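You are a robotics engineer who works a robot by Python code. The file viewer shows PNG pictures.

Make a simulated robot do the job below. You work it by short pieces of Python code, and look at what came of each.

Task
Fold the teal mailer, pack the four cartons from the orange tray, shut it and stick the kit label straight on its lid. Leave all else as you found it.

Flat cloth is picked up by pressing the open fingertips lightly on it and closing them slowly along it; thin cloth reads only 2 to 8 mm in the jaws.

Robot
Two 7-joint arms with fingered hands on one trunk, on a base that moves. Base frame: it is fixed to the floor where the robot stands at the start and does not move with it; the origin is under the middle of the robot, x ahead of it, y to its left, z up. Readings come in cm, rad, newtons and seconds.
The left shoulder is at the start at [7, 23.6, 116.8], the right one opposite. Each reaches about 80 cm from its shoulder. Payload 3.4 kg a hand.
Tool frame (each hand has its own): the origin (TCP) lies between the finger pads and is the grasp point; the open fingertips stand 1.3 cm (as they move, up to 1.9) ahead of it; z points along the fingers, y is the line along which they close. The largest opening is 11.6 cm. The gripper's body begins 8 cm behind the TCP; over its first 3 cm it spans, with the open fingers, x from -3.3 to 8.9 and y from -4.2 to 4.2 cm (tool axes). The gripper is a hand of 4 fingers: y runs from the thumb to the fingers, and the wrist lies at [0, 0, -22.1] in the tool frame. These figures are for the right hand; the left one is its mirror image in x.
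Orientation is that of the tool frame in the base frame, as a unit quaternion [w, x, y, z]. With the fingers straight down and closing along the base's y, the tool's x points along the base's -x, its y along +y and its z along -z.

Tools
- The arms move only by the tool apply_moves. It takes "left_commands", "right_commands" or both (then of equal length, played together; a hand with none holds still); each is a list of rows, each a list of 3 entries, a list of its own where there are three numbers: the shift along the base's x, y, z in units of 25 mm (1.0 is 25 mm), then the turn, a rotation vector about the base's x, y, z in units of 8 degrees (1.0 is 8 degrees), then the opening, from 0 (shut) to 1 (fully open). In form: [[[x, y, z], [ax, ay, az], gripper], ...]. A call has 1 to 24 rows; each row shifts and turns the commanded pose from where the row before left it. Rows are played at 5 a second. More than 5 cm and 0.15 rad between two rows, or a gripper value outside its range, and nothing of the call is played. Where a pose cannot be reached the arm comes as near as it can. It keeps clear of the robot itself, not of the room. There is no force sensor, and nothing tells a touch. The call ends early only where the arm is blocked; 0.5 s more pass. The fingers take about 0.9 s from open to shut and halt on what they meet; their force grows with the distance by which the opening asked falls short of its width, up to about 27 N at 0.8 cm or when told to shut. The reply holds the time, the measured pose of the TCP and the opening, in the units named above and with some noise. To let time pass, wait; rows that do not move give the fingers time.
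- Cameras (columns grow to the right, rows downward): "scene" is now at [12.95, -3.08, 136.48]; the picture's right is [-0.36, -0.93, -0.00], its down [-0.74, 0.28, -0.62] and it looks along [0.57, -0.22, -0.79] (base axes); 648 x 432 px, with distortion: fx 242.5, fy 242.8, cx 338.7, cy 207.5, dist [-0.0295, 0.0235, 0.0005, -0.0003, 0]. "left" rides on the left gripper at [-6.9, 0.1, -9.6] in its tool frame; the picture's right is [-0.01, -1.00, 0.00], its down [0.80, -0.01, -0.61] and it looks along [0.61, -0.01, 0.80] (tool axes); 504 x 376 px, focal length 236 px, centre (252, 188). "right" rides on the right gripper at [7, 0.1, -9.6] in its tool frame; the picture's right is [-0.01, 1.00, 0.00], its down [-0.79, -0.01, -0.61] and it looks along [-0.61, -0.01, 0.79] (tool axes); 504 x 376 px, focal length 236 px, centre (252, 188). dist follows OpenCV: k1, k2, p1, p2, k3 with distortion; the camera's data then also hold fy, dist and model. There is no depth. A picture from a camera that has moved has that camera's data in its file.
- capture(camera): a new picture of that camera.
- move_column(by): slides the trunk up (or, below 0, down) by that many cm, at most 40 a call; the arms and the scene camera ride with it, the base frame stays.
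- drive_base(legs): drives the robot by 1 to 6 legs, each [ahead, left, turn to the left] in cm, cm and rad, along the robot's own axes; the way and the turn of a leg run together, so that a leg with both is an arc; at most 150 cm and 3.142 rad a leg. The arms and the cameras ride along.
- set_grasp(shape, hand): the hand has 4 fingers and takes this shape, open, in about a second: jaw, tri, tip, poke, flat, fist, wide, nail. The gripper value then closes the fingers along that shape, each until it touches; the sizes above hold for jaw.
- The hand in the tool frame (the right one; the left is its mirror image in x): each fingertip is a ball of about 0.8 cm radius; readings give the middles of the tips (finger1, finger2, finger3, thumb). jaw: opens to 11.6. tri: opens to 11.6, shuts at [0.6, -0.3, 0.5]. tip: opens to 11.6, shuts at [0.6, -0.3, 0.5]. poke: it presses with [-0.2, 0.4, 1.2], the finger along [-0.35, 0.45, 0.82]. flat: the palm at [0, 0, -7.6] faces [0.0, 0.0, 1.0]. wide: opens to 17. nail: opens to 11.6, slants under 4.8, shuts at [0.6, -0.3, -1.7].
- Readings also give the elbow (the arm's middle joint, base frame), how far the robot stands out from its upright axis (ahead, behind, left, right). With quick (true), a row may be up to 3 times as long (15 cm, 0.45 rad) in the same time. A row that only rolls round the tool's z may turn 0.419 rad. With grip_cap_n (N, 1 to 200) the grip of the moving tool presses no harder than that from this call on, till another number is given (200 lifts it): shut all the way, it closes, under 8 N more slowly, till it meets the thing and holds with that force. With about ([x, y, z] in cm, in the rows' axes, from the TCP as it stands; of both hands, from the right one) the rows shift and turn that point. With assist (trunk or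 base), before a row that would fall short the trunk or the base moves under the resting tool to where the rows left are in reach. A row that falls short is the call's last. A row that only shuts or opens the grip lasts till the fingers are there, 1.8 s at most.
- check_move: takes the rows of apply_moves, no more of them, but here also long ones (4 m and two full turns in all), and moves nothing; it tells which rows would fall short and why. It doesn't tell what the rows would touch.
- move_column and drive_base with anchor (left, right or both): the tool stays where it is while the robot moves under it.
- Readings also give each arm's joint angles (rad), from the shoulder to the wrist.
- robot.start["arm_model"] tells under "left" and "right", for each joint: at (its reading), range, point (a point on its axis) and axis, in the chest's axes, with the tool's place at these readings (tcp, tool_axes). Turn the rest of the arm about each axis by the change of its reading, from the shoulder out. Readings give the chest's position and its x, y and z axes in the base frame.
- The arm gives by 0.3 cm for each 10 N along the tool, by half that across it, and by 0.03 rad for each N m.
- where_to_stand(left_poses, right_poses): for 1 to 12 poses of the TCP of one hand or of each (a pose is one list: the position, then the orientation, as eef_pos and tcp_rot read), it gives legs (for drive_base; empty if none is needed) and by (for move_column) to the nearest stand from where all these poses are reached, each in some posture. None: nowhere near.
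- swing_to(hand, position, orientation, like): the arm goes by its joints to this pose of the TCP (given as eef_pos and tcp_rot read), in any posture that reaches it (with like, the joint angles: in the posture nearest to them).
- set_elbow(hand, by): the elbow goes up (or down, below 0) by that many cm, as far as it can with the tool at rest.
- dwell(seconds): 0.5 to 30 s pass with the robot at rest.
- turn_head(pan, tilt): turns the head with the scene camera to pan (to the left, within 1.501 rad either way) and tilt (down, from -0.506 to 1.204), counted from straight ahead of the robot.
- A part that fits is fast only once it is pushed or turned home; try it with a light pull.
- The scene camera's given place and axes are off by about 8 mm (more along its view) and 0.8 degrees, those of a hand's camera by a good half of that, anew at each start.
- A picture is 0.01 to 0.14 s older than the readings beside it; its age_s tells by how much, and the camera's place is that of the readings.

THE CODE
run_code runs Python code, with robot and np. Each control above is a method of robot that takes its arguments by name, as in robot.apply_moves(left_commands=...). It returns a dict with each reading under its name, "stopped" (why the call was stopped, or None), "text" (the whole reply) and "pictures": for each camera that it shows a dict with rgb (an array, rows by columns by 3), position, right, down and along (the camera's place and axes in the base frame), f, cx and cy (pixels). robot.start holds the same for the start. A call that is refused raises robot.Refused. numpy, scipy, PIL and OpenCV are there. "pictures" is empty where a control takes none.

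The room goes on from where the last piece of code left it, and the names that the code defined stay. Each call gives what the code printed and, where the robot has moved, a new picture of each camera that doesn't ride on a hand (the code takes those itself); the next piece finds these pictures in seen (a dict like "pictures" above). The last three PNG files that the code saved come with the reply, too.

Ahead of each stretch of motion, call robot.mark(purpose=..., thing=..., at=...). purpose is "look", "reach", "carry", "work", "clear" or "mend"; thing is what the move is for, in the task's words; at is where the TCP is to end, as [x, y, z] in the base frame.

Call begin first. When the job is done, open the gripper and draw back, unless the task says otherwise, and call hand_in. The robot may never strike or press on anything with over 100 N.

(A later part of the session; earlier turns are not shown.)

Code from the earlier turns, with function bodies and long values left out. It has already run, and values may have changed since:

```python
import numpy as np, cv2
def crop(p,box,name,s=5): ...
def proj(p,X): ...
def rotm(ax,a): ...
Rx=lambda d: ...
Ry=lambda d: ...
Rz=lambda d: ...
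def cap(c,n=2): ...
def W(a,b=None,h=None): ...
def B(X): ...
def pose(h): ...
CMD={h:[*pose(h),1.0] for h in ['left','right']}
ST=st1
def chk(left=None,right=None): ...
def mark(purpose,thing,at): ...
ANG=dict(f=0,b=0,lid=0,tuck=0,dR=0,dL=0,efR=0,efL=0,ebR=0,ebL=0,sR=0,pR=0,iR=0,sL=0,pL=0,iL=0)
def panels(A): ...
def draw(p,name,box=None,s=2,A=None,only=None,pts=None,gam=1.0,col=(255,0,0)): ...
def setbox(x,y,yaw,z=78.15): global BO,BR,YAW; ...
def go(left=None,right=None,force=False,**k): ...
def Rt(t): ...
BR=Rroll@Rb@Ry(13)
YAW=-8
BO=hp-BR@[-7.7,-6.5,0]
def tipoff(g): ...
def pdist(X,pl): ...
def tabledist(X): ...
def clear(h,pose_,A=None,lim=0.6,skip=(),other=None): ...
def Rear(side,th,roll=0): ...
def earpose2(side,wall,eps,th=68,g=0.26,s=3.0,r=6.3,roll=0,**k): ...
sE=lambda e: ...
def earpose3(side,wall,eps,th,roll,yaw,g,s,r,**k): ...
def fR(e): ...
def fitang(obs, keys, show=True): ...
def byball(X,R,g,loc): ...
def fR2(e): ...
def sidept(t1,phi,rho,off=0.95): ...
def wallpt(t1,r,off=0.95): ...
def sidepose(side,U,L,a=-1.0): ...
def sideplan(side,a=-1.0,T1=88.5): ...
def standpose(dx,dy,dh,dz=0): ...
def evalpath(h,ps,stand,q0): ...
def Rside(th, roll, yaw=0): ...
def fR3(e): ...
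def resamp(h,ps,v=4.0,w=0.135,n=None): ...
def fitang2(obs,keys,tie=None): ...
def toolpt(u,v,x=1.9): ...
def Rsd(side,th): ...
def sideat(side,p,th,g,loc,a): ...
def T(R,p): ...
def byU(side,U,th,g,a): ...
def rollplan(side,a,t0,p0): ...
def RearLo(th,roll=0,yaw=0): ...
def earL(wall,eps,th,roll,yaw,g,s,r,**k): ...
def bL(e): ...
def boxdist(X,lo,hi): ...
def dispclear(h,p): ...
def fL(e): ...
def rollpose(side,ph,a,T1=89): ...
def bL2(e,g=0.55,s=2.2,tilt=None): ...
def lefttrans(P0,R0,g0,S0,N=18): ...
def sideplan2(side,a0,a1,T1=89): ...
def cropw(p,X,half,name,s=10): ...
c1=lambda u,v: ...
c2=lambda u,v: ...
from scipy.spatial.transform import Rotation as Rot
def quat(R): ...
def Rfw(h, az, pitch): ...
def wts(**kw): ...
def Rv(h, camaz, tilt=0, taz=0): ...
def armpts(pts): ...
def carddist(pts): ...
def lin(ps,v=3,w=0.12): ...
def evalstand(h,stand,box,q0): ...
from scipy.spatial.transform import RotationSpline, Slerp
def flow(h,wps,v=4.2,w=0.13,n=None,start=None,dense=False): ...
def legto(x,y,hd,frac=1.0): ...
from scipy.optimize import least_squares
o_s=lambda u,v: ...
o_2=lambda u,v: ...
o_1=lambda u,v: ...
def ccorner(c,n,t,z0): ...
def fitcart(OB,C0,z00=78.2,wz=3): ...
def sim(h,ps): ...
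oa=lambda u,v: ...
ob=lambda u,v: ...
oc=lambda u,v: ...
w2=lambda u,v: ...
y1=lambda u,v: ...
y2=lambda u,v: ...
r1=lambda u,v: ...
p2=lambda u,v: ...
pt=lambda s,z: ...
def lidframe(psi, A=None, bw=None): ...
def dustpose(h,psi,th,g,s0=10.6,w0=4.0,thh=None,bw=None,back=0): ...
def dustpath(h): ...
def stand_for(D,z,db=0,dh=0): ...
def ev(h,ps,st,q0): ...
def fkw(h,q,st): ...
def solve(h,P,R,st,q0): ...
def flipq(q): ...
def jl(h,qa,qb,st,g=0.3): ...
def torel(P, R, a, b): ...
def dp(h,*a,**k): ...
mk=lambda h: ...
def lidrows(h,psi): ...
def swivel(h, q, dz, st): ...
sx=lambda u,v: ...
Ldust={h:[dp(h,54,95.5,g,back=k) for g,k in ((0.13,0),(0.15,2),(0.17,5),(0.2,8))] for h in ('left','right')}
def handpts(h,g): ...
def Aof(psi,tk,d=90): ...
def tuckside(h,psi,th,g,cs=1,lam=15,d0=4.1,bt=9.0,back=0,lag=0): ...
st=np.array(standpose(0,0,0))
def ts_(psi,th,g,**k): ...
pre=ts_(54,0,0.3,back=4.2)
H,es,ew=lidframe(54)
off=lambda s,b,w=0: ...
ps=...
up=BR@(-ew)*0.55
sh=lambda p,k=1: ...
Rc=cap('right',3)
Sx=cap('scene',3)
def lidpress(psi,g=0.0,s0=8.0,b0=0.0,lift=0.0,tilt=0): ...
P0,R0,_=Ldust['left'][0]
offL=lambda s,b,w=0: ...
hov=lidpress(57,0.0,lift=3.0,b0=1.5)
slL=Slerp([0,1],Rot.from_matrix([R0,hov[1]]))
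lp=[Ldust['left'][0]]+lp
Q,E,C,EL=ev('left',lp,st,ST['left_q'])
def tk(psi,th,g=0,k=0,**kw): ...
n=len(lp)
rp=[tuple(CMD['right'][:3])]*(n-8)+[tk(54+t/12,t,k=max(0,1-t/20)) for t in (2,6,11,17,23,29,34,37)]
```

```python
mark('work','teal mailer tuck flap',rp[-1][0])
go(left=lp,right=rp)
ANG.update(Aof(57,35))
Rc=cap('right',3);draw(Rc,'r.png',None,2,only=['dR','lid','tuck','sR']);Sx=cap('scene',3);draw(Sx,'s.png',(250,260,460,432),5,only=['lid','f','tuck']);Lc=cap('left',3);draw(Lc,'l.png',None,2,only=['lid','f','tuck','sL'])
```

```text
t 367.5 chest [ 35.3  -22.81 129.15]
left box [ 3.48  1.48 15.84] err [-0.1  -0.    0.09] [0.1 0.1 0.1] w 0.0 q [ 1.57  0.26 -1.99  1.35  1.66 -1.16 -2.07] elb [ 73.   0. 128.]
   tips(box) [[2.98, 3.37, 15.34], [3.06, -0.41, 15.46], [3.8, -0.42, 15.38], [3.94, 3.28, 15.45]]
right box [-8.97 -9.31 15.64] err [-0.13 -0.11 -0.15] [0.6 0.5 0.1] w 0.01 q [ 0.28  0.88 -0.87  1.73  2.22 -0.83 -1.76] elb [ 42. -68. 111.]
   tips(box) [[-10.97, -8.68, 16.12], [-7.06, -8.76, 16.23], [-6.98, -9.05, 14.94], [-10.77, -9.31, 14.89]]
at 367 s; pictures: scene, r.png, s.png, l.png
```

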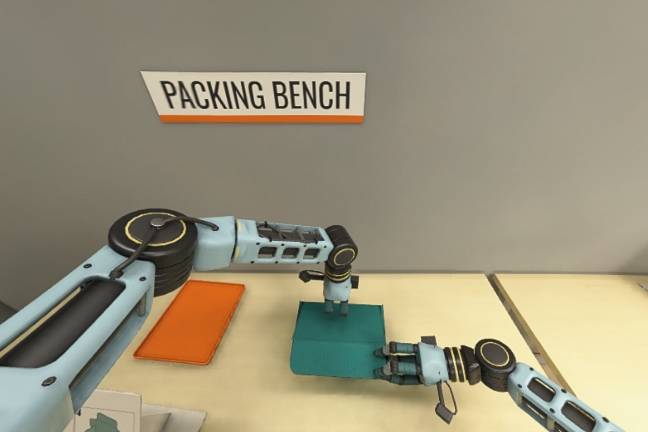

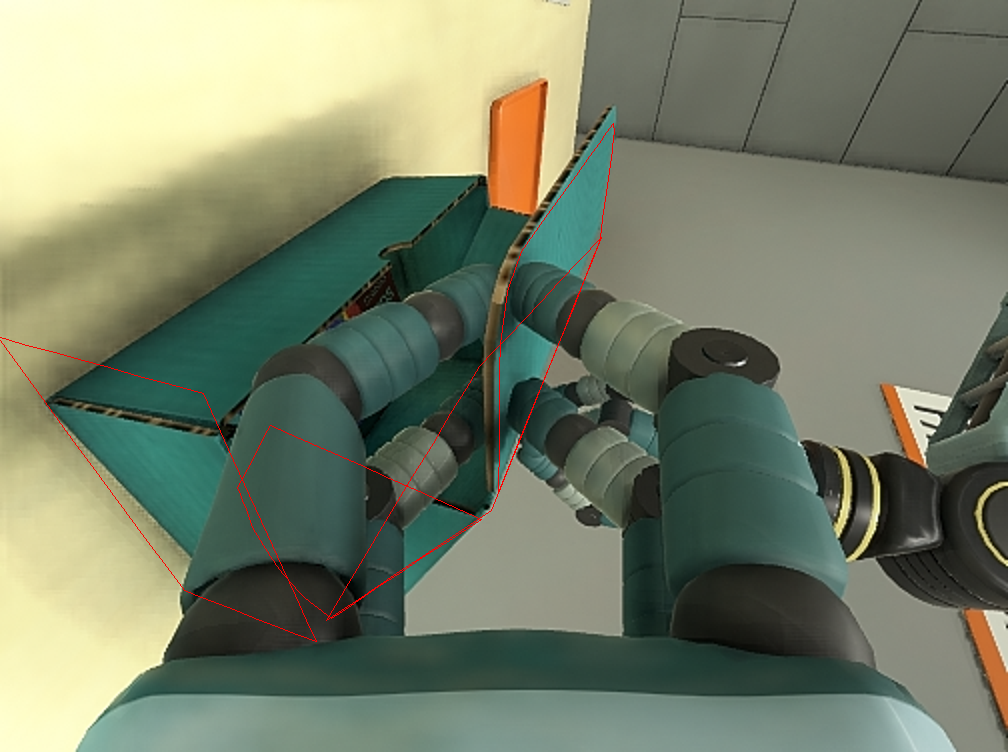

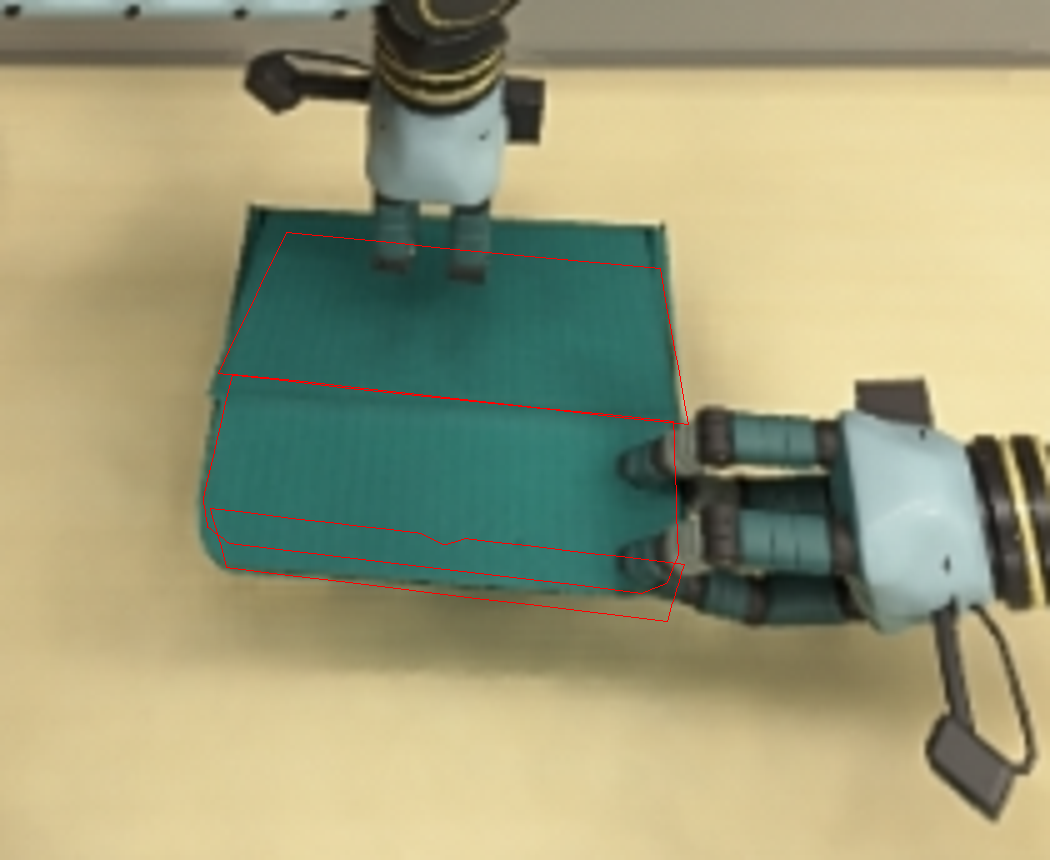

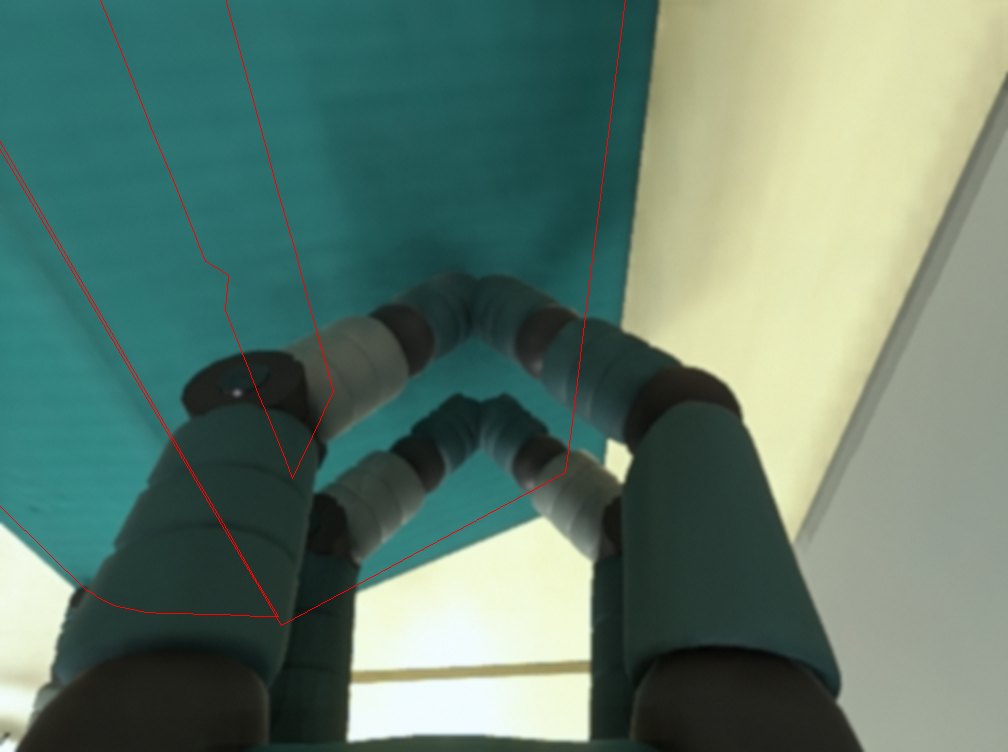

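```python
sx=lambda u,v:(Sx,250+u/5-.5,260+v/5-.5);rc=lambda u,v:(Rc,u/2-.5,v/2-.5);lc=lambda u,v:(Lc,u/2-.5,v/2-.5)
def mpts(x):
    da,db,dh,yaw,pit,rol,lid,tk_=x;A=dict(ANG);A.update(lid=lid,tuck=tk_);pn=panels(A)
    D={'wTL':[7.8,12.3,7.85],'wTR':[7.8,-12.3,7.85],'fBR':[-7.85,-12.2,-0.2],'fBL':[-7.85,12.2,-0.2],'fTR':[-7.9,-11.9,7.55],'fTL':[-7.9,11.9,7.55],
       'hR':pn['lid'][1],'hL':pn['lid'][2],'lR':pn['lid'][0],'lL':pn['lid'][3],'eL':pn['tuck'][4],'eR':pn['tuck'][3],'eL2':pn['tuck'][5]}
    M=Rz(yaw)@Ry(pit)@Rx(rol);return {k:W(M@(np.array(v)-[-7.8,0,-0.2])+[-7.8+da,db,-0.2+dh]) for k,v in D.items()}
ob_=[('wTL',sx(251,206)),('wTR',sx(664,224)),('hL',sx(210,393)),('eL',sx(232,570)),('eR',sx(640,593)),('fBR',rc(48,403)),('fTR',rc(222,432)),('fBL',rc(388,178)),('fTL',rc(484,178)),('hR',rc(490,510)),('eL2',rc(612,107))]
def f(x):
    D=mpts(x);return np.concatenate([proj(p,D[k][None])[0]-[u,v] for k,(p,u,v) in ob_])
s=least_squares(f,[0,0,0,0,-10,0,56,25],loss='soft_l1');print(s.x.round(2),f(s.x).round(1));D=mpts(s.x)
for k in D: print(k,B(D[k]).round(2))
```

```text
[ 2.16  0.24  0.07  3.48 -8.47  0.31 57.31 27.48] [-0.8 -1.3  0.2 -1.3 -0.1  0.6 -0.1  0.2  1.3 -0.  -0.3  0.6  0.2 -1.5 -0.7 -0.   0.8 -0.7 -0.2  0.1 -0.   1.6]
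wTL [ 7.83 13.34 10.2 ]
wTR [  9.34 -11.21  10.07]
fBR [ -4.93 -11.94  -0.2 ]
fBL [-6.44 12.42 -0.07]
fTR [ -6.14 -11.75   7.46]
fTL [-7.6  12.    7.59]
hR [ -4.8  -10.91  15.76]
hL [-6.17 11.24 15.88]
lR [  8.97 -10.03   9.89]
lL [ 7.61 12.13 10.01]
eL [-12.95   8.53  15.31]
eR [-11.86  -9.04  15.22]
eL2 [-12.52   9.65  15.36]
at 367 s; pictures: none, as the robot has not moved
```

```python
mid=(D['hR']+D['hL'])/2;Y2=YAW+3.5;H,es,ew=lidframe(57.5);th_=H+es*15
X=mid-Rz(Y2)@np.array([th_[0],0,0]);setbox(X[0],X[1],Y2);print(BO,YAW,th_,B(mid))
tgt=lidpress(57.5,s0=4.8,lift=-0.05)
mark('mend','teal mailer',tgt[0])
lp=flow('left',[(tgt[0]+[0,0,2.6],tgt[1],0),(tgt[0]+[0,0,1.2],tgt[1],0),tgt],v=1.0)
go(left=lp)
ANG.update(Aof(57.5,36))
Rc=cap('right',3);draw(Rc,'r.png',None,2,only=['dR','lid','tuck','sR','f']);Sx=cap('scene',3);draw(Sx,'s.png',(250,260,460,432),5,only=['lid','f','tuck']);Lc=cap('left',3);draw(Lc,'l.png',None,2,only=['lid','tuck','sL'])
```

```text
[ 81.47850649 -25.56599402  78.15      ] -4.800000000000001 [-5.1163168   0.         15.85776152] [-5.1163168   0.         15.81810073]
t 369.0 chest [ 35.2  -22.9  129.17]
left box [ 4.74 -0.08 11.79] err [ 0.16 -0.09  0.38] [0.  0.  0.3] w 0.0 q [ 1.49  0.18 -2.04  1.21  1.67 -1.1  -2.05] elb [ 73.  -2. 126.]
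   tips(box) [[4.18, 1.82, 11.39], [4.33, -1.97, 11.41], [5.07, -1.98, 11.33], [5.07, 1.73, 11.38]]
right box [-9.21 -9.24 15.56] err [-0.17 -0.1  -0.22] [ 0.4  0.8 -0.2] w 0.01 q [ 0.29  0.89 -0.9   1.74  2.23 -0.82 -1.76] elb [ 42. -68. 111.]
   tips(box) [[-11.16, -8.47, 16.04], [-7.3, -8.81, 16.01], [-7.21, -9.0, 14.7], [-11.01, -9.12, 14.82]]
at 369 s; pictures: scene, r.png, s.png, l.png
```

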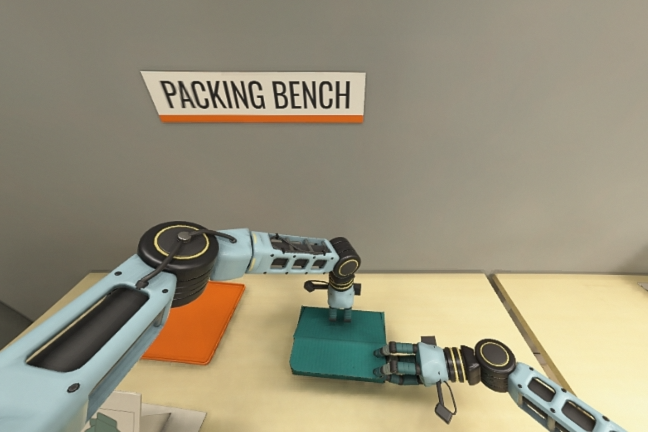

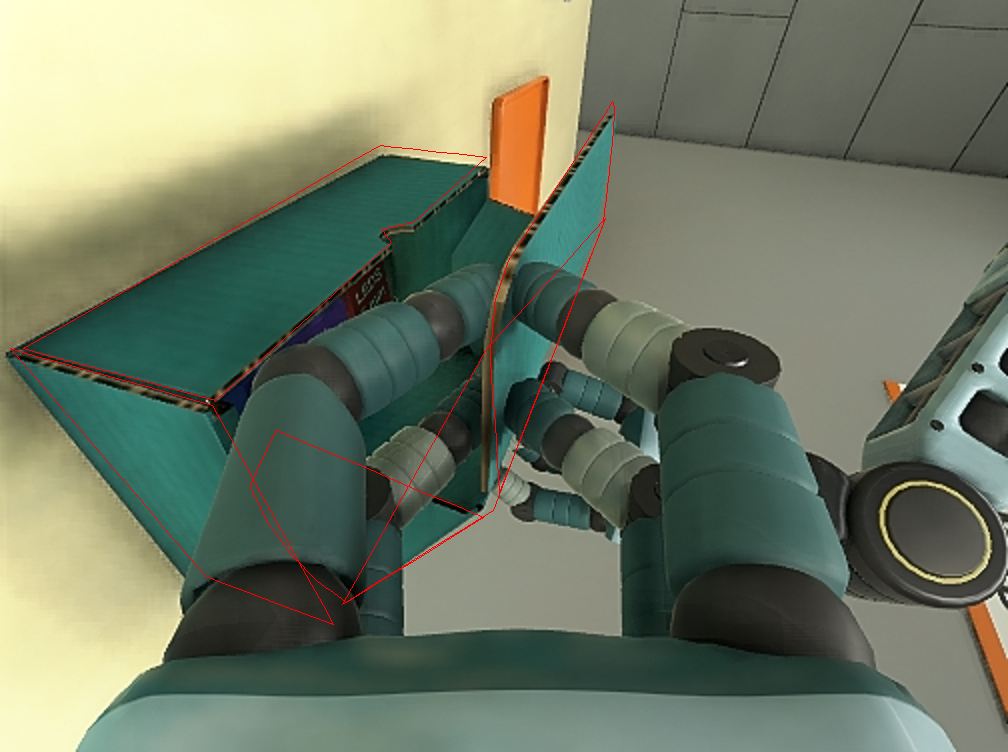

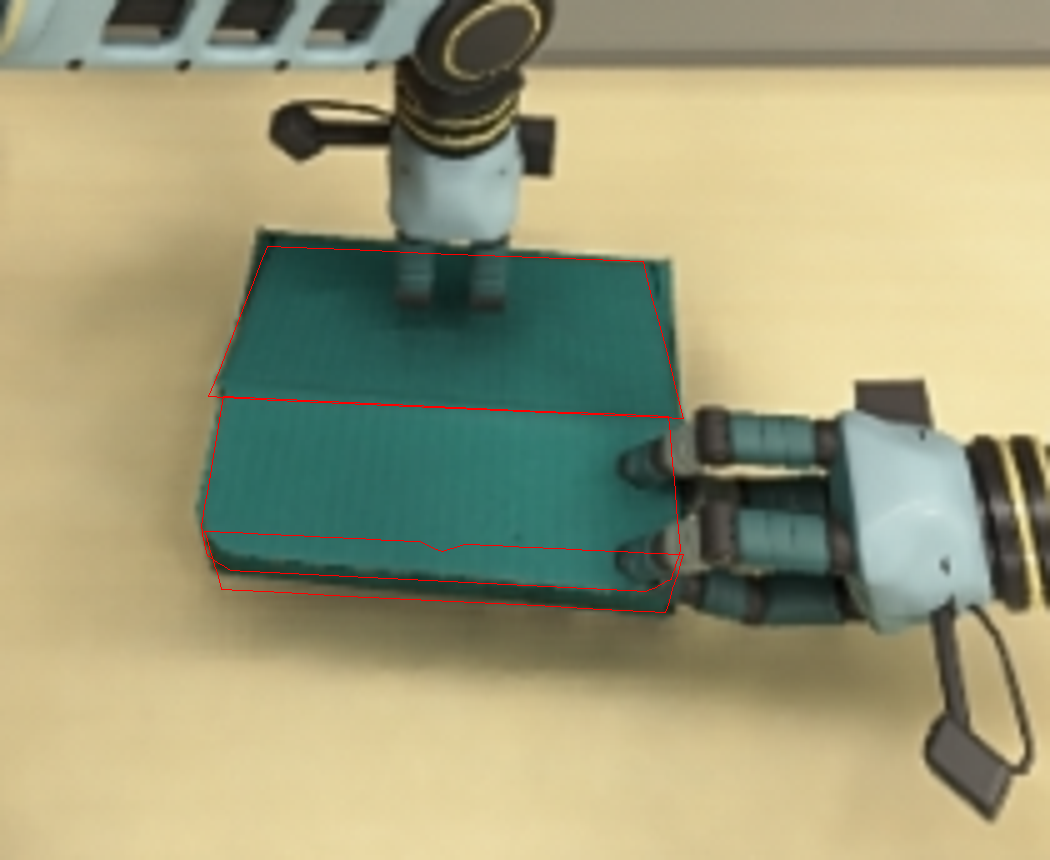

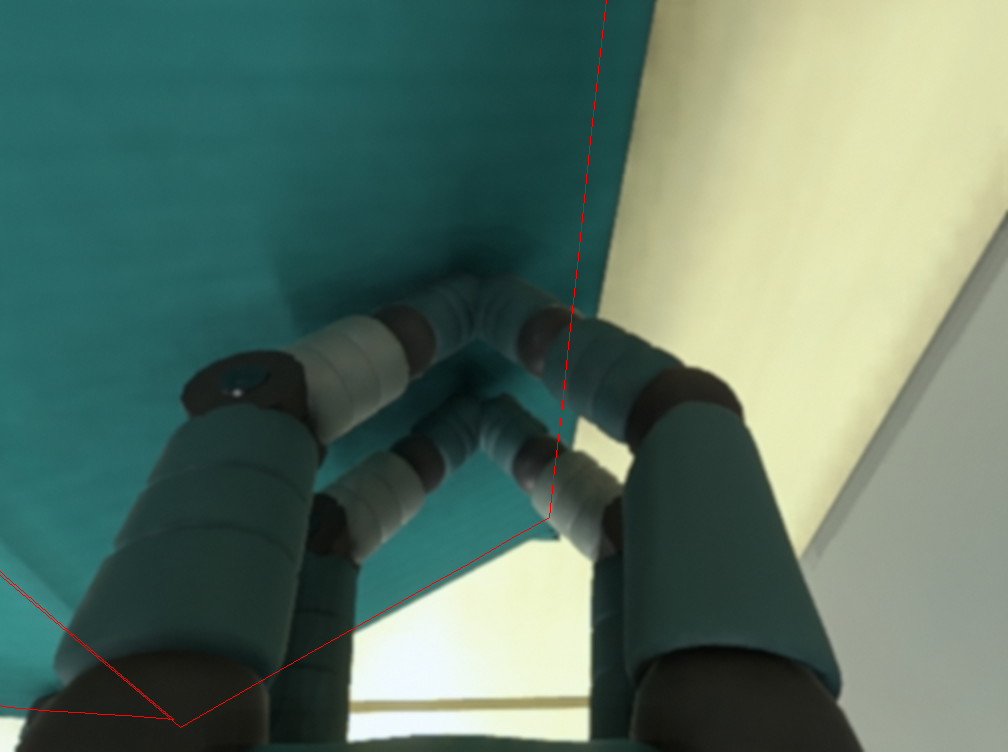

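```python
ob_=[('wTL',sx(260,229)),('wTR',sx(670,260)),('hL',sx(213,386)),('fBR',sx(672,614)),('fBR',rc(8,354)),('fTR',rc(212,405)),('fBL',rc(379,156)),('fTL',rc(485,168)),('hR',rc(486,507)),('eL2',rc(612,114))]
s=least_squares(f,[0,0,0,0,0,0,56,35],loss='soft_l1');print(s.x.round(2),f(s.x).round(1));D=mpts(s.x)
for k in ('hR','hL','lR','lL','fTR','fTL'): print(k,B(D[k]).round(2))
```

```text
[ 0.64  0.01 -0.1  -1.61 -0.83 -0.28 57.33 31.86] [-0.6 -0.6  0.  -1.6 -0.2  0.4  0.4 -0.2 -0.8  1.6  0.2 -1.3  1.2 -0.6  0.  -0.4 -0.1 -0.2 -0.1  2.1]
hR [ -5.22 -11.08  15.53]
hL [-4.59 11.12 15.43]
lR [  7.68 -11.48   7.89]
lL [ 8.31 10.71  7.78]
fTR [ -7.71 -11.84   7.5 ]
fTL [-7.04 11.95  7.39]
at 369 s; pictures: none, as the robot has not moved
```

```python
X=W(np.array([0.52,0,0]));setbox(X[0],X[1],YAW-1.6);H,es,ew=lidframe(59.3);TH=W(H+es*15)
def about(p,X,axis,deg):
    M=rotm(axis,np.radians(deg));return (X+M@(p[0]-X),M@p[1],p[2])
axb=-BR[:,1]   # closing sense
c0=tuple(CMD['right'][:3]);rp=[about(c0,TH,axb,t) for t in (3,9,15,21,26,30,32)]
print(B(rp[-1][0]).round(2),clear('right',rp[-1],Aof(59.3,66),lim=0.6,skip=('tuck',)))
Q,E,C,EL=ev('right',rp,np.array(standpose(0,0,0)),ST['right_q']);print(E.max().round(2),Q[-1].round(2))
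mark('work','teal mailer tuck flap',rp[-1][0])
go(right=rp)
ANG.update(Aof(59.3,64))
Rc=cap('right',3);draw(Rc,'r.png',None,2,only=['dR','lid','tuck','sR','f']);Sx=cap('scene',3);draw(Sx,'s.png',(250,260,460,432),5,only=['lid','f','tuck'])
```

```text
[-8.89 -9.39 13.64] [(0.41, 'fino-', 'dR')]
0.0 [ 0.07  0.78 -0.72  1.69  2.23 -0.75 -2.44]
t 371.9 chest [ 35.18 -22.91 129.17]
left box [ 4.23  0.05 11.78] err [ 0.17 -0.09  0.37] [ 0.1 -0.1  0.3] w 0.0 q [ 1.49  0.18 -2.04  1.21  1.67 -1.09 -2.05] elb [ 73.  -2. 126.]
   tips(box) [[3.84, 1.86, 11.4], [3.87, -1.86, 11.41], [4.61, -1.84, 11.33], [4.65, 1.94, 11.34]]
right box [-8.95 -9.49 13.53] err [-0.08 -0.09 -0.12] [ 0.4  0.7 -0.1] w 0.0 q [ 0.07  0.79 -0.72  1.7   2.23 -0.75 -2.43] elb [ 39. -66. 109.]
   tips(box) [[-10.88, -8.77, 12.88], [-7.48, -9.2, 14.89], [-6.81, -9.19, 13.85], [-10.09, -9.42, 11.93]]
at 372 s; pictures: scene, r.png, s.png
```

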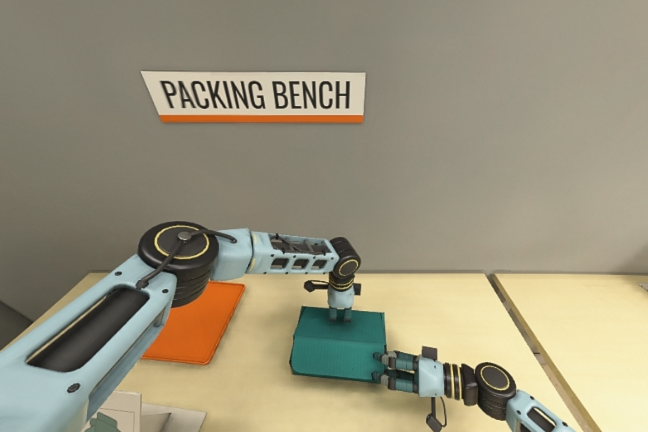

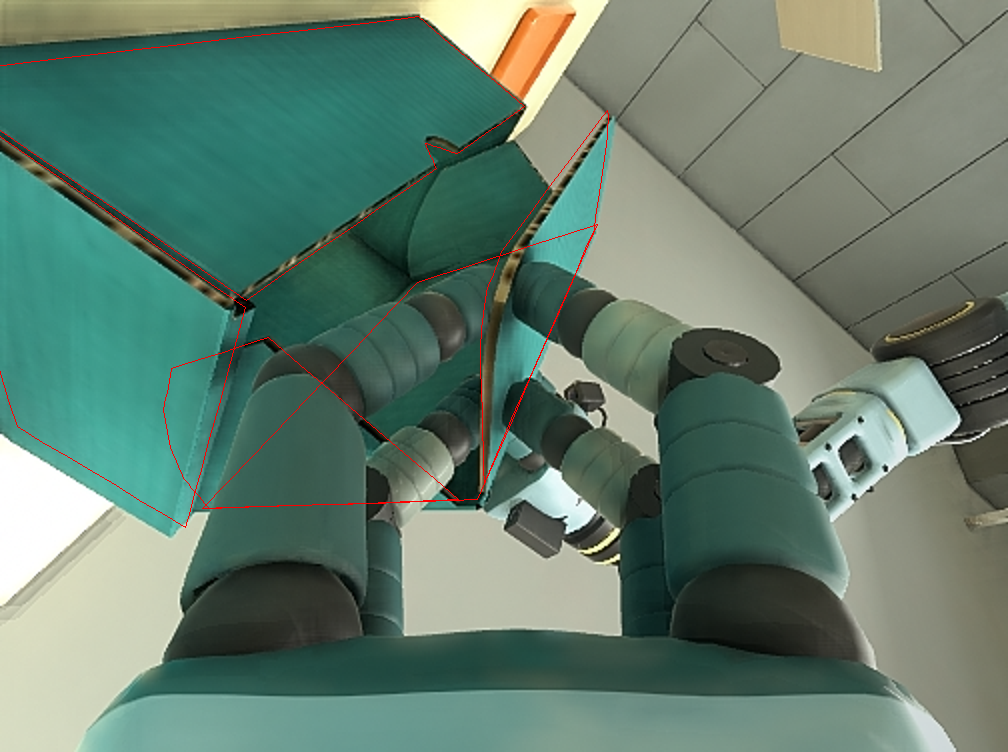

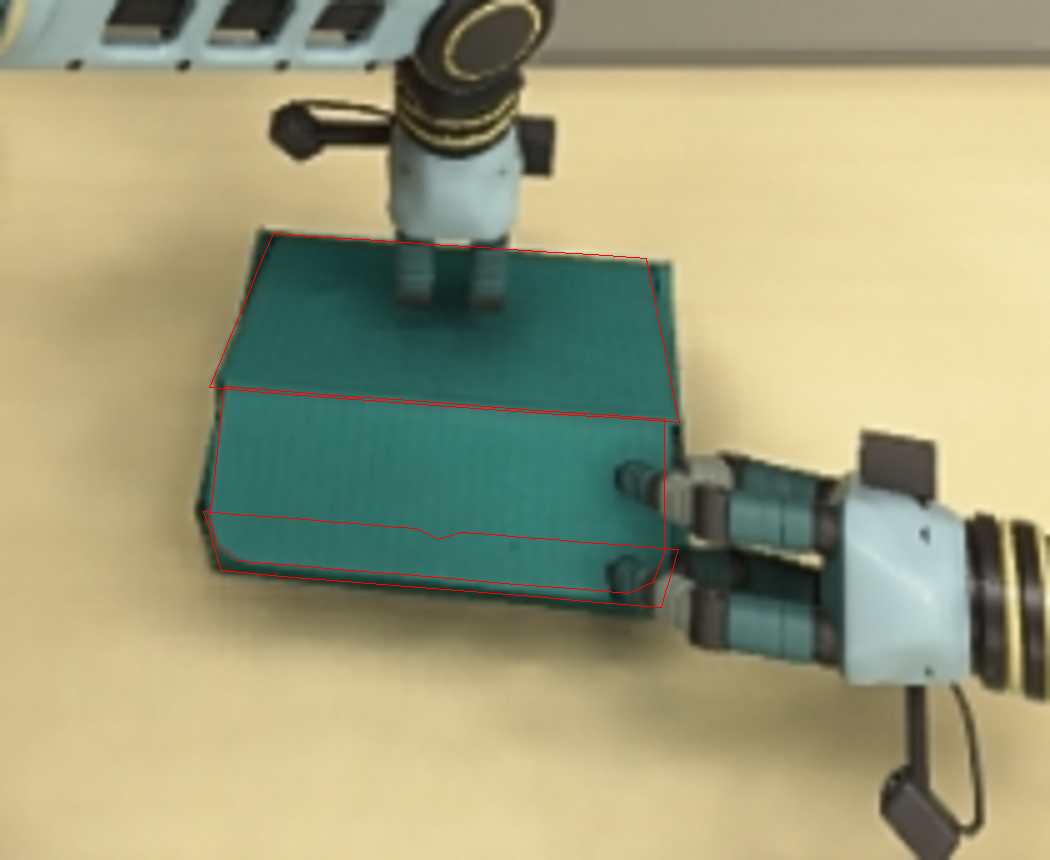

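```python
TIPS=np.array([[sx_*1.9,sy_*0.52,0.42] for sx_ in (1,-1) for sy_ in (1,-1)])
def pushR(pitch,yaw):
    return Rz(YAW+yaw)@np.array([[-np.sin(np.radians(pitch)),0,np.cos(np.radians(pitch))],[0,1,0],[-np.cos(np.radians(pitch)),0,-np.sin(np.radians(pitch))]])
def pushpose(psi,th,d,pitch,yaw=25,lift=0,b0=0.0,g=0.0):
    H,es,ew=lidframe(psi);t=es*np.cos(np.radians(th))+ew*np.sin(np.radians(th));n=-es*np.sin(np.radians(th))+ew*np.cos(np.radians(th))
    R=pushR(pitch,yaw);O=TIPS[2:]@R.T;o=O[np.argmax(O@(BR@n))];om=O.mean(0)
    c=W(H+es*15+t*d-n*(0.14+0.75+lift)+[0,b0,0])
    return (c-om-(BR@n)*((o-om)@(BR@n)),R,g)
print(np.linalg.det(pushR(60,25)))
c0=tuple(CMD['right'][:3]);hov=pushpose(58.5,33,5.6,68,30,lift=2.0)
slR=Slerp([0,1],Rot.from_matrix([c0[1],hov[1]]));print(np.degrees(Rot.from_matrix(hov[1]@c0[1].T).magnitude()))
o1=(c0[0]+BR@np.array([-0.5,-0.6,0.7]),c0[1],0.28)
o2=(c0[0]+BR@np.array([-1.1,-4.2,1.6]),c0[1],0.28)
rp=[o1]+flow('right',[o2,(W(np.array([-11.3,-13.2,19.0])),slR(0.35).as_matrix(),0.05),(W(np.array([-12,-7,19.3])),slR(0.75).as_matrix(),0.0),hov],start=o1,v=3.0)
push=[pushpose(58.5,t,np.interp(t,[33,109],[5.7,4.9]),np.interp(t,[33,109],[68,42]),np.interp(t,[33,109],[30,22])) for t in (33,41,50,59,68,77,86,94,101,106,109)]
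Q,E,C,EL=ev('right',rp+push,np.array(standpose(0,0,0)),ST['right_q']);print(len(rp),E.max().round(2),np.abs(np.diff(Q,axis=0)).max().round(2),np.abs(Q[:,5]).round(1),Q[:,3].max().round(2),Q[-1].round(2))
print([clear('right',p,Aof(58.5,33),lim=0.6,other=CMD['left'][:3])[:1] for p in rp[2:]])
print([clear('right',p,Aof(58.5,t),lim=0.6,other=CMD['left'][:3])[:3] for p,t in zip(push,(33,41,50,59,68,77,86,94,101,106,109))])
```

```text
0.9999999999999999
64.51521693825234
12 0.0 0.38 [0.7 0.8 0.8 0.6 0.5 0.6 0.7 1.  1.2 1.5 1.6 1.7 1.6 1.6 1.5 1.5 1.4 1.3 1.3 1.2 1.2 1.2 1.1] 2.36 [ 0.36  0.46 -1.39  1.97 -0.3  -1.15 -0.43]
[[], [], [], [], [], [], [], [], [], []]
[[(0.02, 'tipo-', 'tuck'), (0.04, 'tipo+', 'tuck'), (0.36, 'finc-', 'tuck')], [(-0.0, 'tipo-', 'tuck'), (0.13, 'tipo+', 'tuck'), (0.47, 'finc-', 'tuck')], [(-0.02, 'tipo-', 'tuck'), (0.22, 'tipo+', 'tuck')], [(-0.04, 'tipo-', 'tuck'), (0.3, 'tipo+', 'tuck')], [(-0.05, 'tipo-', 'tuck'), (0.37, 'tipo+', 'tuck'), (0.56, 'fino-', 'tuck')], [(-0.06, 'tipo-', 'tuck'), (0.42, 'tipo+', 'tuck'), (0.51, 'fino-', 'tuck')], [(-0.07, 'tipo-', 'tuck'), (0.45, 'fino-', 'tuck'), (0.47, 'tipo+', 'tuck')], [(-0.08, 'tipo-', 'tuck'), (0.41, 'fino-', 'tuck'), (0.49, 'tipo+', 'tuck')], [(-0.08, 'tipo-', 'tuck'), (0.37, 'fino-', 'tuck'), (0.5, 'tipo+', 'tuck')], [(-0.08, 'tipo-', 'tuck'), (0.35, 'fino-', 'tuck'), (0.51, 'tipo+', 'tuck')], [(-0.08, 'tipo-', 'tuck'), (0.33, 'fino-', 'tuck'), (0.51, 'tipo+', 'tuck')]]
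at 372 s; pictures: none, as the robot has not moved
```

```python
cl=tuple(CMD['left'][:3]);l1=(cl[0]+[0,0,0.28],cl[1],0.0)
t=chk(left=[l1],right=[c0]+rp)
if 'every row' in t:
    mark('reach','teal mailer tuck flap',hov[0])
    go(left=[l1]*(len(rp)+1),right=[c0]+rp)
    ANG.update(Aof(58.5,33))
    Rc=cap('right',3);draw(Rc,'r.png',None,2,only=['dR','dL','lid','tuck','sR','f']);Sx=cap('scene',3);draw(Sx,'s.png',(250,260,460,432),5,only=['lid','f','tuck']);Lc=cap('left',3);draw(Lc,'l.png',None,2,only=['lid','tuck','sL'])
```

```text
check: every row is in reach
left fingertips at the last pose, as now bent (base frame): [[85.7, -24.1, 89.4], [85.3, -27.9, 89.4], [86.2, -27.9, 89.4], [86.6, -24.2, 89.4]]
right fingertips at the last pose, as now bent (base frame): [[67.5, -25.3, 95.1], [70.9, -24.2, 96.6], [71.4, -25.2, 96.4], [68.1, -26.4, 95.3]]
t 375.0 chest [ 34.64 -22.71 129.1 ]
left box [ 4.46  0.47 12.56] err [0.44 0.31 0.87] [ 0.1 -0.8  0.4] w 0.0 q [ 1.51  0.19 -2.03  1.21  1.67 -1.1  -2.06] elb [ 73.  -2. 126.]
   tips(box) [[4.29, 2.41, 12.32], [4.82, -1.44, 12.59], [5.58, -1.41, 11.87], [5.27, 2.38, 12.04]]
right box [-13.35  -1.23  18.81] err [-0.78 -0.19  0.75] [ 2.1 -1.5 -2.4] w 1.49 q [ 0.64  0.39 -1.27  2.22  0.43 -1.67 -0.62] elb [ 53. -57. 108.]
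   tips(box) [[-15.12, -1.78, 18.29], [-11.94, -0.69, 20.05], [-11.06, -1.69, 19.45], [-14.56, -2.74, 17.83]]
at 375 s; pictures: scene, r.png, s.png, l.png
```

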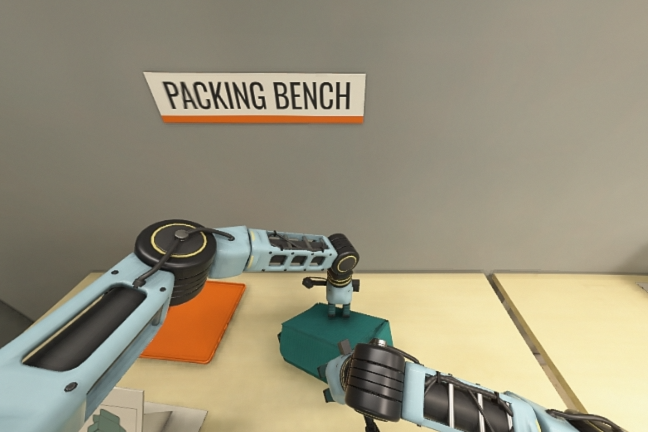

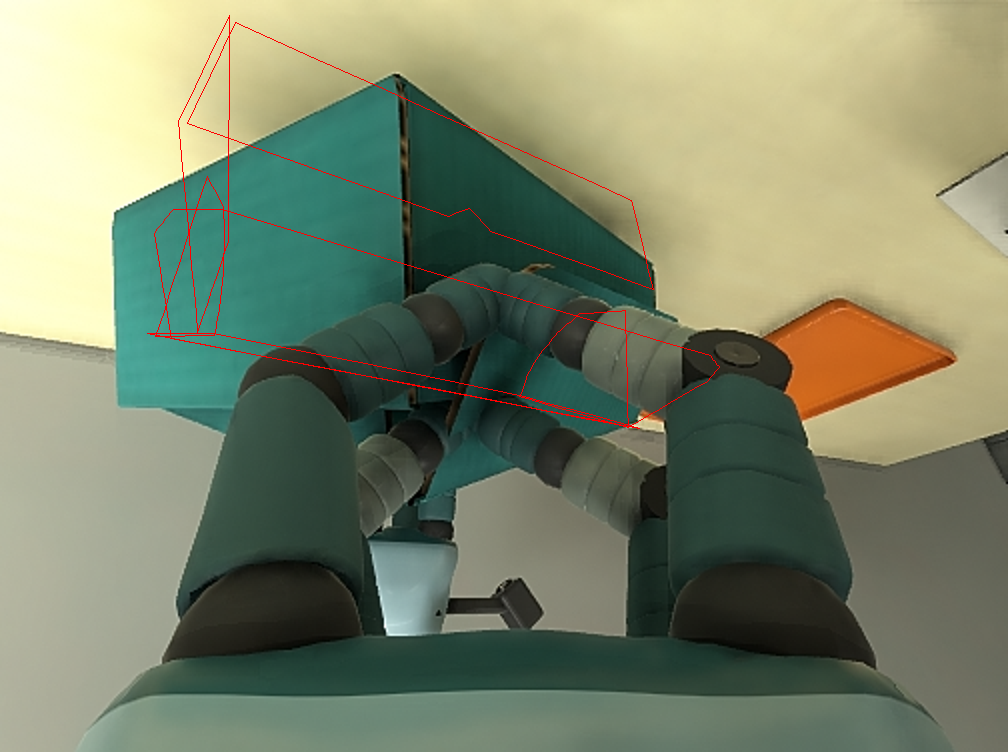

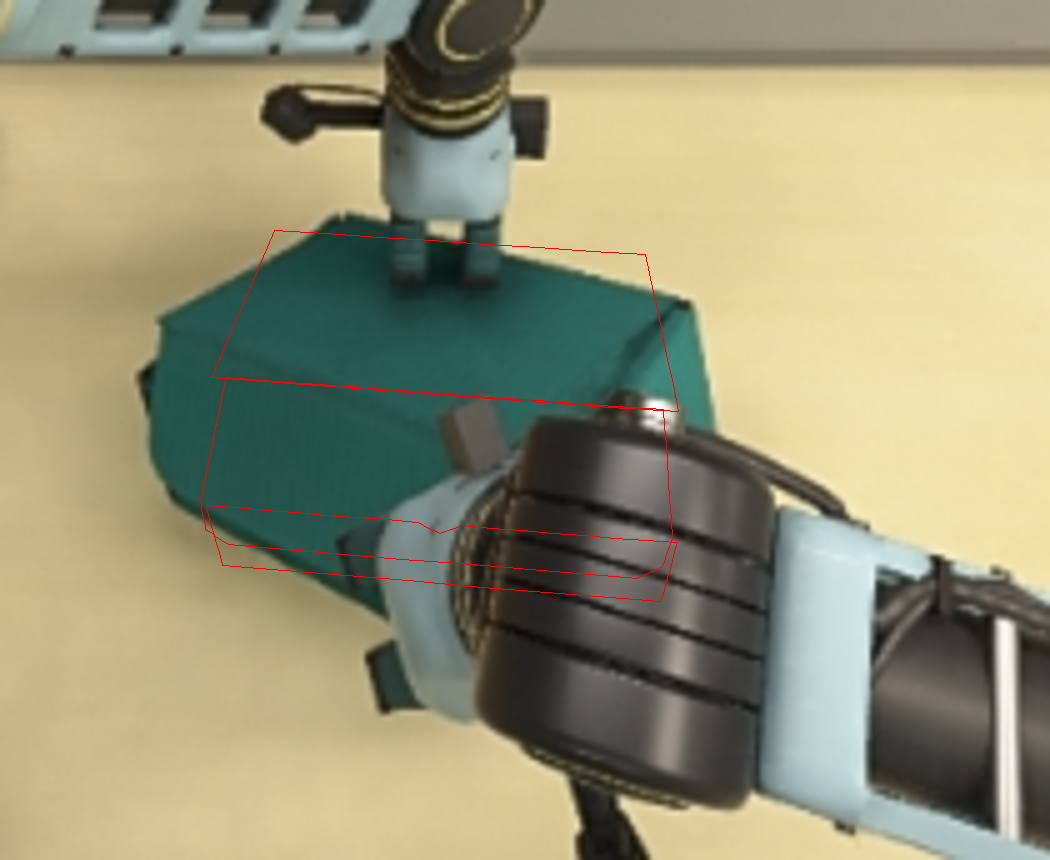

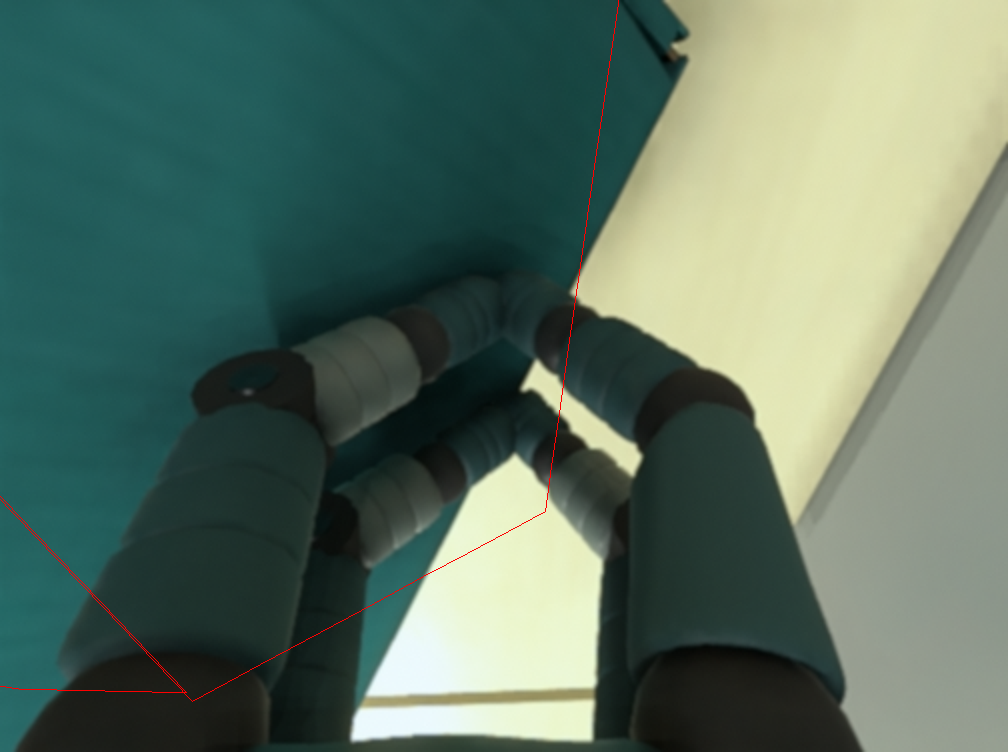

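```python
_mp=mpts
def mpts(x):
    D=_mp(x);da,db,dh,yaw,pit,rol=x[:6];M=Rz(yaw)@Ry(pit)@Rx(rol)
    for k,v in {'bBR':[7.8,-12.25,-0.2],'bBL':[7.8,12.25,-0.2]}.items(): D[k]=W(M@(np.array(v)-[-7.8,0,-0.2])+[-7.8+da,db,-0.2+dh])
    return D
ob_=[('wTL',sx(337,214)),('wTR',sx(694,301)),('hL',sx(160,320)),('fTL',sx(139,376)),('fBR',rc(398,74)),('bBR',rc(114,212)),('wTR',rc(118,406)),('fTR',rc(412,400)),('fBL',rc(654,263)),('hR',rc(422,500)),('wTL',lc(688,35)),('eL2',sx(152,465))]
s=least_squares(f,[0,3,0,-25,0,0,56,45],loss='soft_l1');print(s.x.round(2),f(s.x).round(1));D=mpts(s.x)
for k in D: print(k,B(D[k]).round(2))
crop(Rc,(160,110,380,280),'a.png',5);crop(Sx,(265,285,405,400),'b.png',7)
```

```text
[ -3.45   4.28   8.57 -33.96  14.98 -25.17  78.96  74.71] [ 0.3 -0.2  0.8  0.4 -1.4  1.6  1.3  0.5 -1.   0.1 -0.  -1.6  0.6 -0.1  1.9  0.2  0.2  0.2 -0.4  0.3  0.7  0.1  0.2  0.9]
wTL [9.82 7.64 6.32]
wTR [ -0.37 -12.34  16.43]
fBR [-16.34  -5.6   13.39]
fBL [-6.23 14.22  3.37]
fTR [-12.91  -3.6   20.06]
fTL [-3.05 15.72 10.28]
hR [-10.9   -2.7   21.94]
hL [-1.7  15.33 12.82]
lR [ -0.16 -11.24  15.88]
lL [9.04 6.79 6.75]
eL [-7.66 13.61  9.01]
eR [-14.95  -0.68  16.24]
eL2 [-6.84 14.49  8.9 ]
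bBR [ -3.82 -14.08   9.37]
bBL [ 6.33  5.81 -0.7 ]
at 375 s; pictures: a.png, b.png
```

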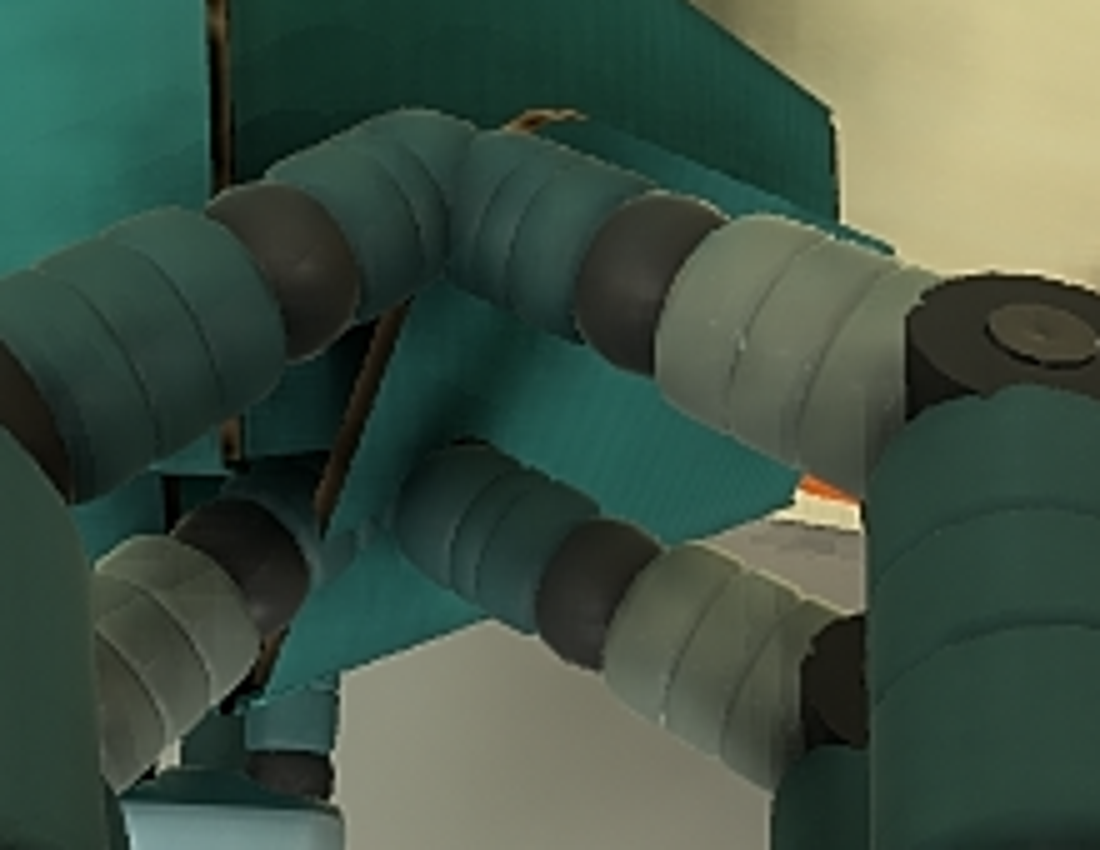

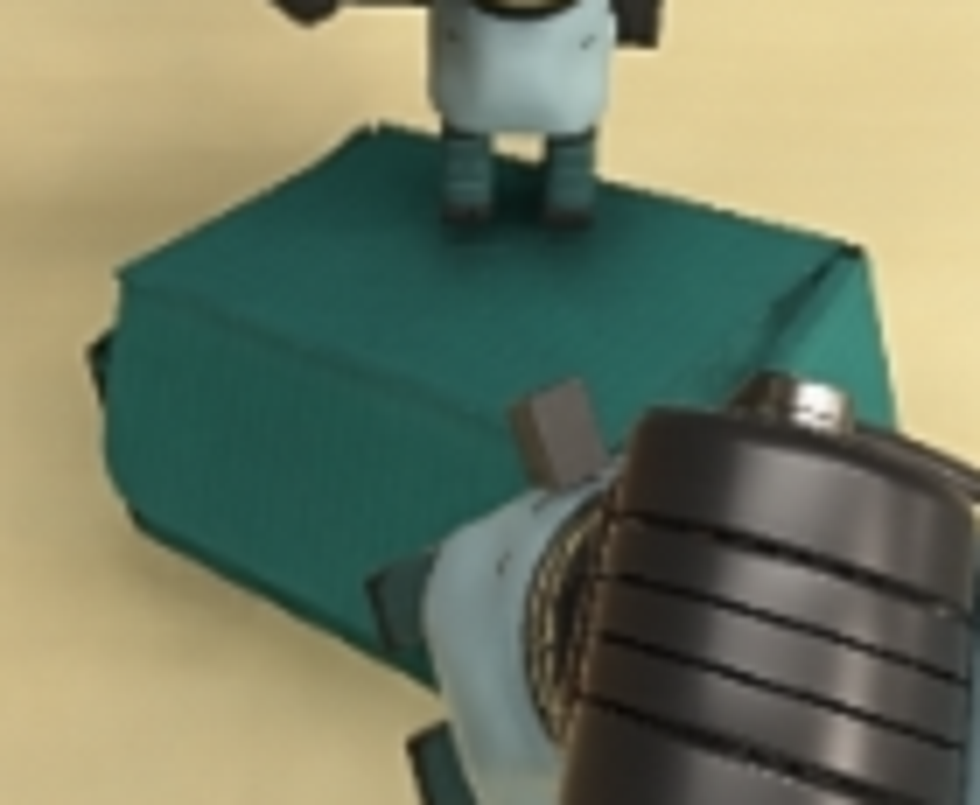

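```python
x0=s.x.copy();M0=BR@Rz(x0[3])@Ry(x0[4])@Rx(x0[5]);O0=W(np.array([-7.8+x0[0],x0[1],-0.2+x0[2]]))   # front-bottom-middle point and axes now
Pm,Rm_=pose('right');hp=M0.T@(Pm-O0);hR_=M0.T@Rm_
cor=np.array([[a,b,0] for a in (0,15.6) for b in (-12.25,12.25)])
z0=((cor@M0.T)+O0)[:,2].min();slB=Slerp([0,1],Rot.from_matrix([M0,BR]))
c_now=(O0+M0@np.array([7.8,0,0]));c_end=W(np.array([0,0,-0.2]))
def boxat(u):
    M=slB(u).as_matrix();c=c_now+(c_end-c_now)*u;O=c-M@np.array([7.8,0,0]);O[2]+=(z0+(77.97-z0)*min(1,u*2))-((cor@M.T)+O)[:,2].min();return O,M
us=[0,0.04,0.12,0.21,0.31,0.41,0.51,0.61,0.71,0.8,0.88,0.95,1.0]
rp=[(boxat(u)[0]+boxat(u)[1]@hp,boxat(u)[1]@hR_,0.0) for u in us]
print([B(p[0]).round(1).tolist() for p in rp]);print((BR.T@rp[-1][1]).round(2))
Q,E,C,EL=ev('right',rp,np.array(standpose(0,0,0)),ST['right_q']);print(E.max().round(2),np.abs(np.diff(Q,axis=0)).max().round(2),np.abs(Q[:,5]).round(1),Q[-1].round(2))
Pl,Rl=pose('left');l1=(Pl+[0,0,0.8],CMD['left'][1],0.0);l2=(Pl+[0,0,2.0],CMD['left'][1],0.0)
print([[x for x in clear('right',p,Aof(80,75),lim=1.5,other=l2) if x[2] in('table','other')] for p in rp])
t=chk(left=[l1,l2],right=rp)
```

```text
[[-13.4, -1.2, 18.8], [-13.3, -1.6, 18.5], [-13.2, -2.3, 17.7], [-13.0, -3.1, 16.8], [-12.8, -4.0, 15.7], [-12.4, -4.8, 14.6], [-12.0, -5.7, 13.5], [-11.6, -6.6, 12.2], [-11.1, -7.4, 10.8], [-10.6, -8.1, 9.6], [-10.0, -8.7, 8.5], [-9.6, -9.3, 7.5], [-9.2, -9.6, 6.8]]
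[[-0.32 -0.86  0.41]
 [-0.51  0.52  0.69]
 [-0.8   0.02 -0.6 ]]
0.0 0.16 [1.7 1.6 1.5 1.4 1.3 1.1 1.  0.8 0.6 0.5 0.4 0.2 0.2] [ 0.62  0.95 -1.55  1.88  0.42 -0.16 -1.18]
[[], [], [], [], [], [], [], [], [], [], [], [], []]
check: every row is in reach
left fingertips at the last pose, as now bent (base frame): [[86.6, -23.8, 92.5], [86.6, -27.6, 92.8], [87.3, -27.7, 92.0], [87.5, -24.0, 92.1]]
right fingertips at the last pose, as now bent (base frame): [[70.7, -35.2, 83.6], [72.3, -33.8, 86.8], [73.8, -34.1, 86.3], [71.4, -35.5, 83.3]]
at 375 s; pictures: scene
```

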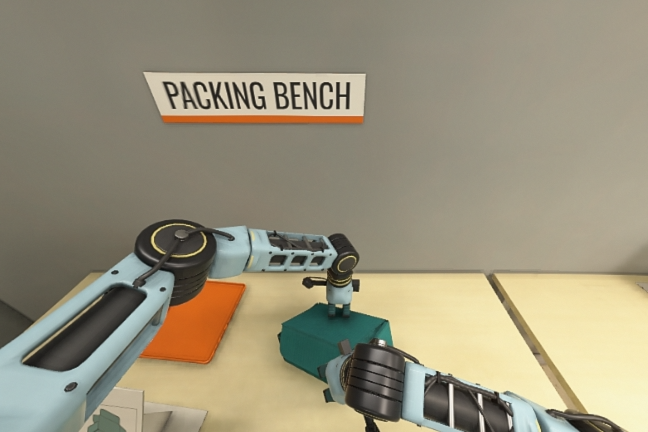

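```python
def handat(u,op):
    O,M=boxat(u);p=(O+M@hp,M@hR_,0.0);Hh=O+M@np.array([15.35,0,8.0]);return about(p,Hh,M[:,1],op)
us=[0,0.04,0.12,0.21,0.31,0.41,0.5,0.58,0.64]
rp=[handat(u,20*u) for u in us];full=rp+[handat(u,20*u) for u in (0.75,0.87,1.0)]
Q,E,C,EL=ev('right',full,np.array(standpose(0,0,0)),ST['right_q']);print(E.max().round(2),np.abs(Q[:,5]).round(1),Q[-1].round(2),B(full[-1][0]).round(1))
mark('mend','teal mailer',full[-1][0])
go(left=[l1,l2]+[l2]*(len(rp)-2),right=rp)
Rc=cap('right',3);Sx=cap('scene',3);Lc=cap('left',3);crop(Rc,(0,0,504,376),'r.png',2);crop(Lc,(0,0,504,376),'l.png',2);crop(Sx,(250,260,460,432),'s.png',5)
```

```text
0.0 [1.7 1.6 1.5 1.4 1.3 1.2 1.1 1.  0.9 0.8 0.7 0.7] [ 0.55  0.94 -1.16  1.96  1.34 -0.66 -1.78] [-8.5 -9.6 12.6]
t 377.7 chest [ 35.29 -22.85 129.02]
left box [ 4.43  0.5  14.51] err [-0.03  0.03 -0.05] [0.  0.1 0.2] w 0.0 q [ 1.55  0.22 -2.    1.26  1.69 -1.14 -2.05] elb [ 73.  -1. 127.]
   tips(box) [[3.8, 2.41, 14.04], [4.52, -1.39, 14.4], [5.24, -1.35, 13.97], [4.87, 2.35, 14.07]]
right box [-10.67  -6.47  15.43] err [ 0.04 -0.04  0.02] [ 0.3  0.2 -0.1] w 1.24 q [ 0.53  0.87 -1.17  2.23  0.76 -0.92 -1.09] elb [ 46. -68. 113.]
   tips(box) [[-12.19, -7.34, 14.63], [-9.42, -5.82, 16.74], [-8.44, -6.27, 16.0], [-11.57, -7.74, 14.3]]
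at 378 s; pictures: scene, r.png, l.png, s.png
```

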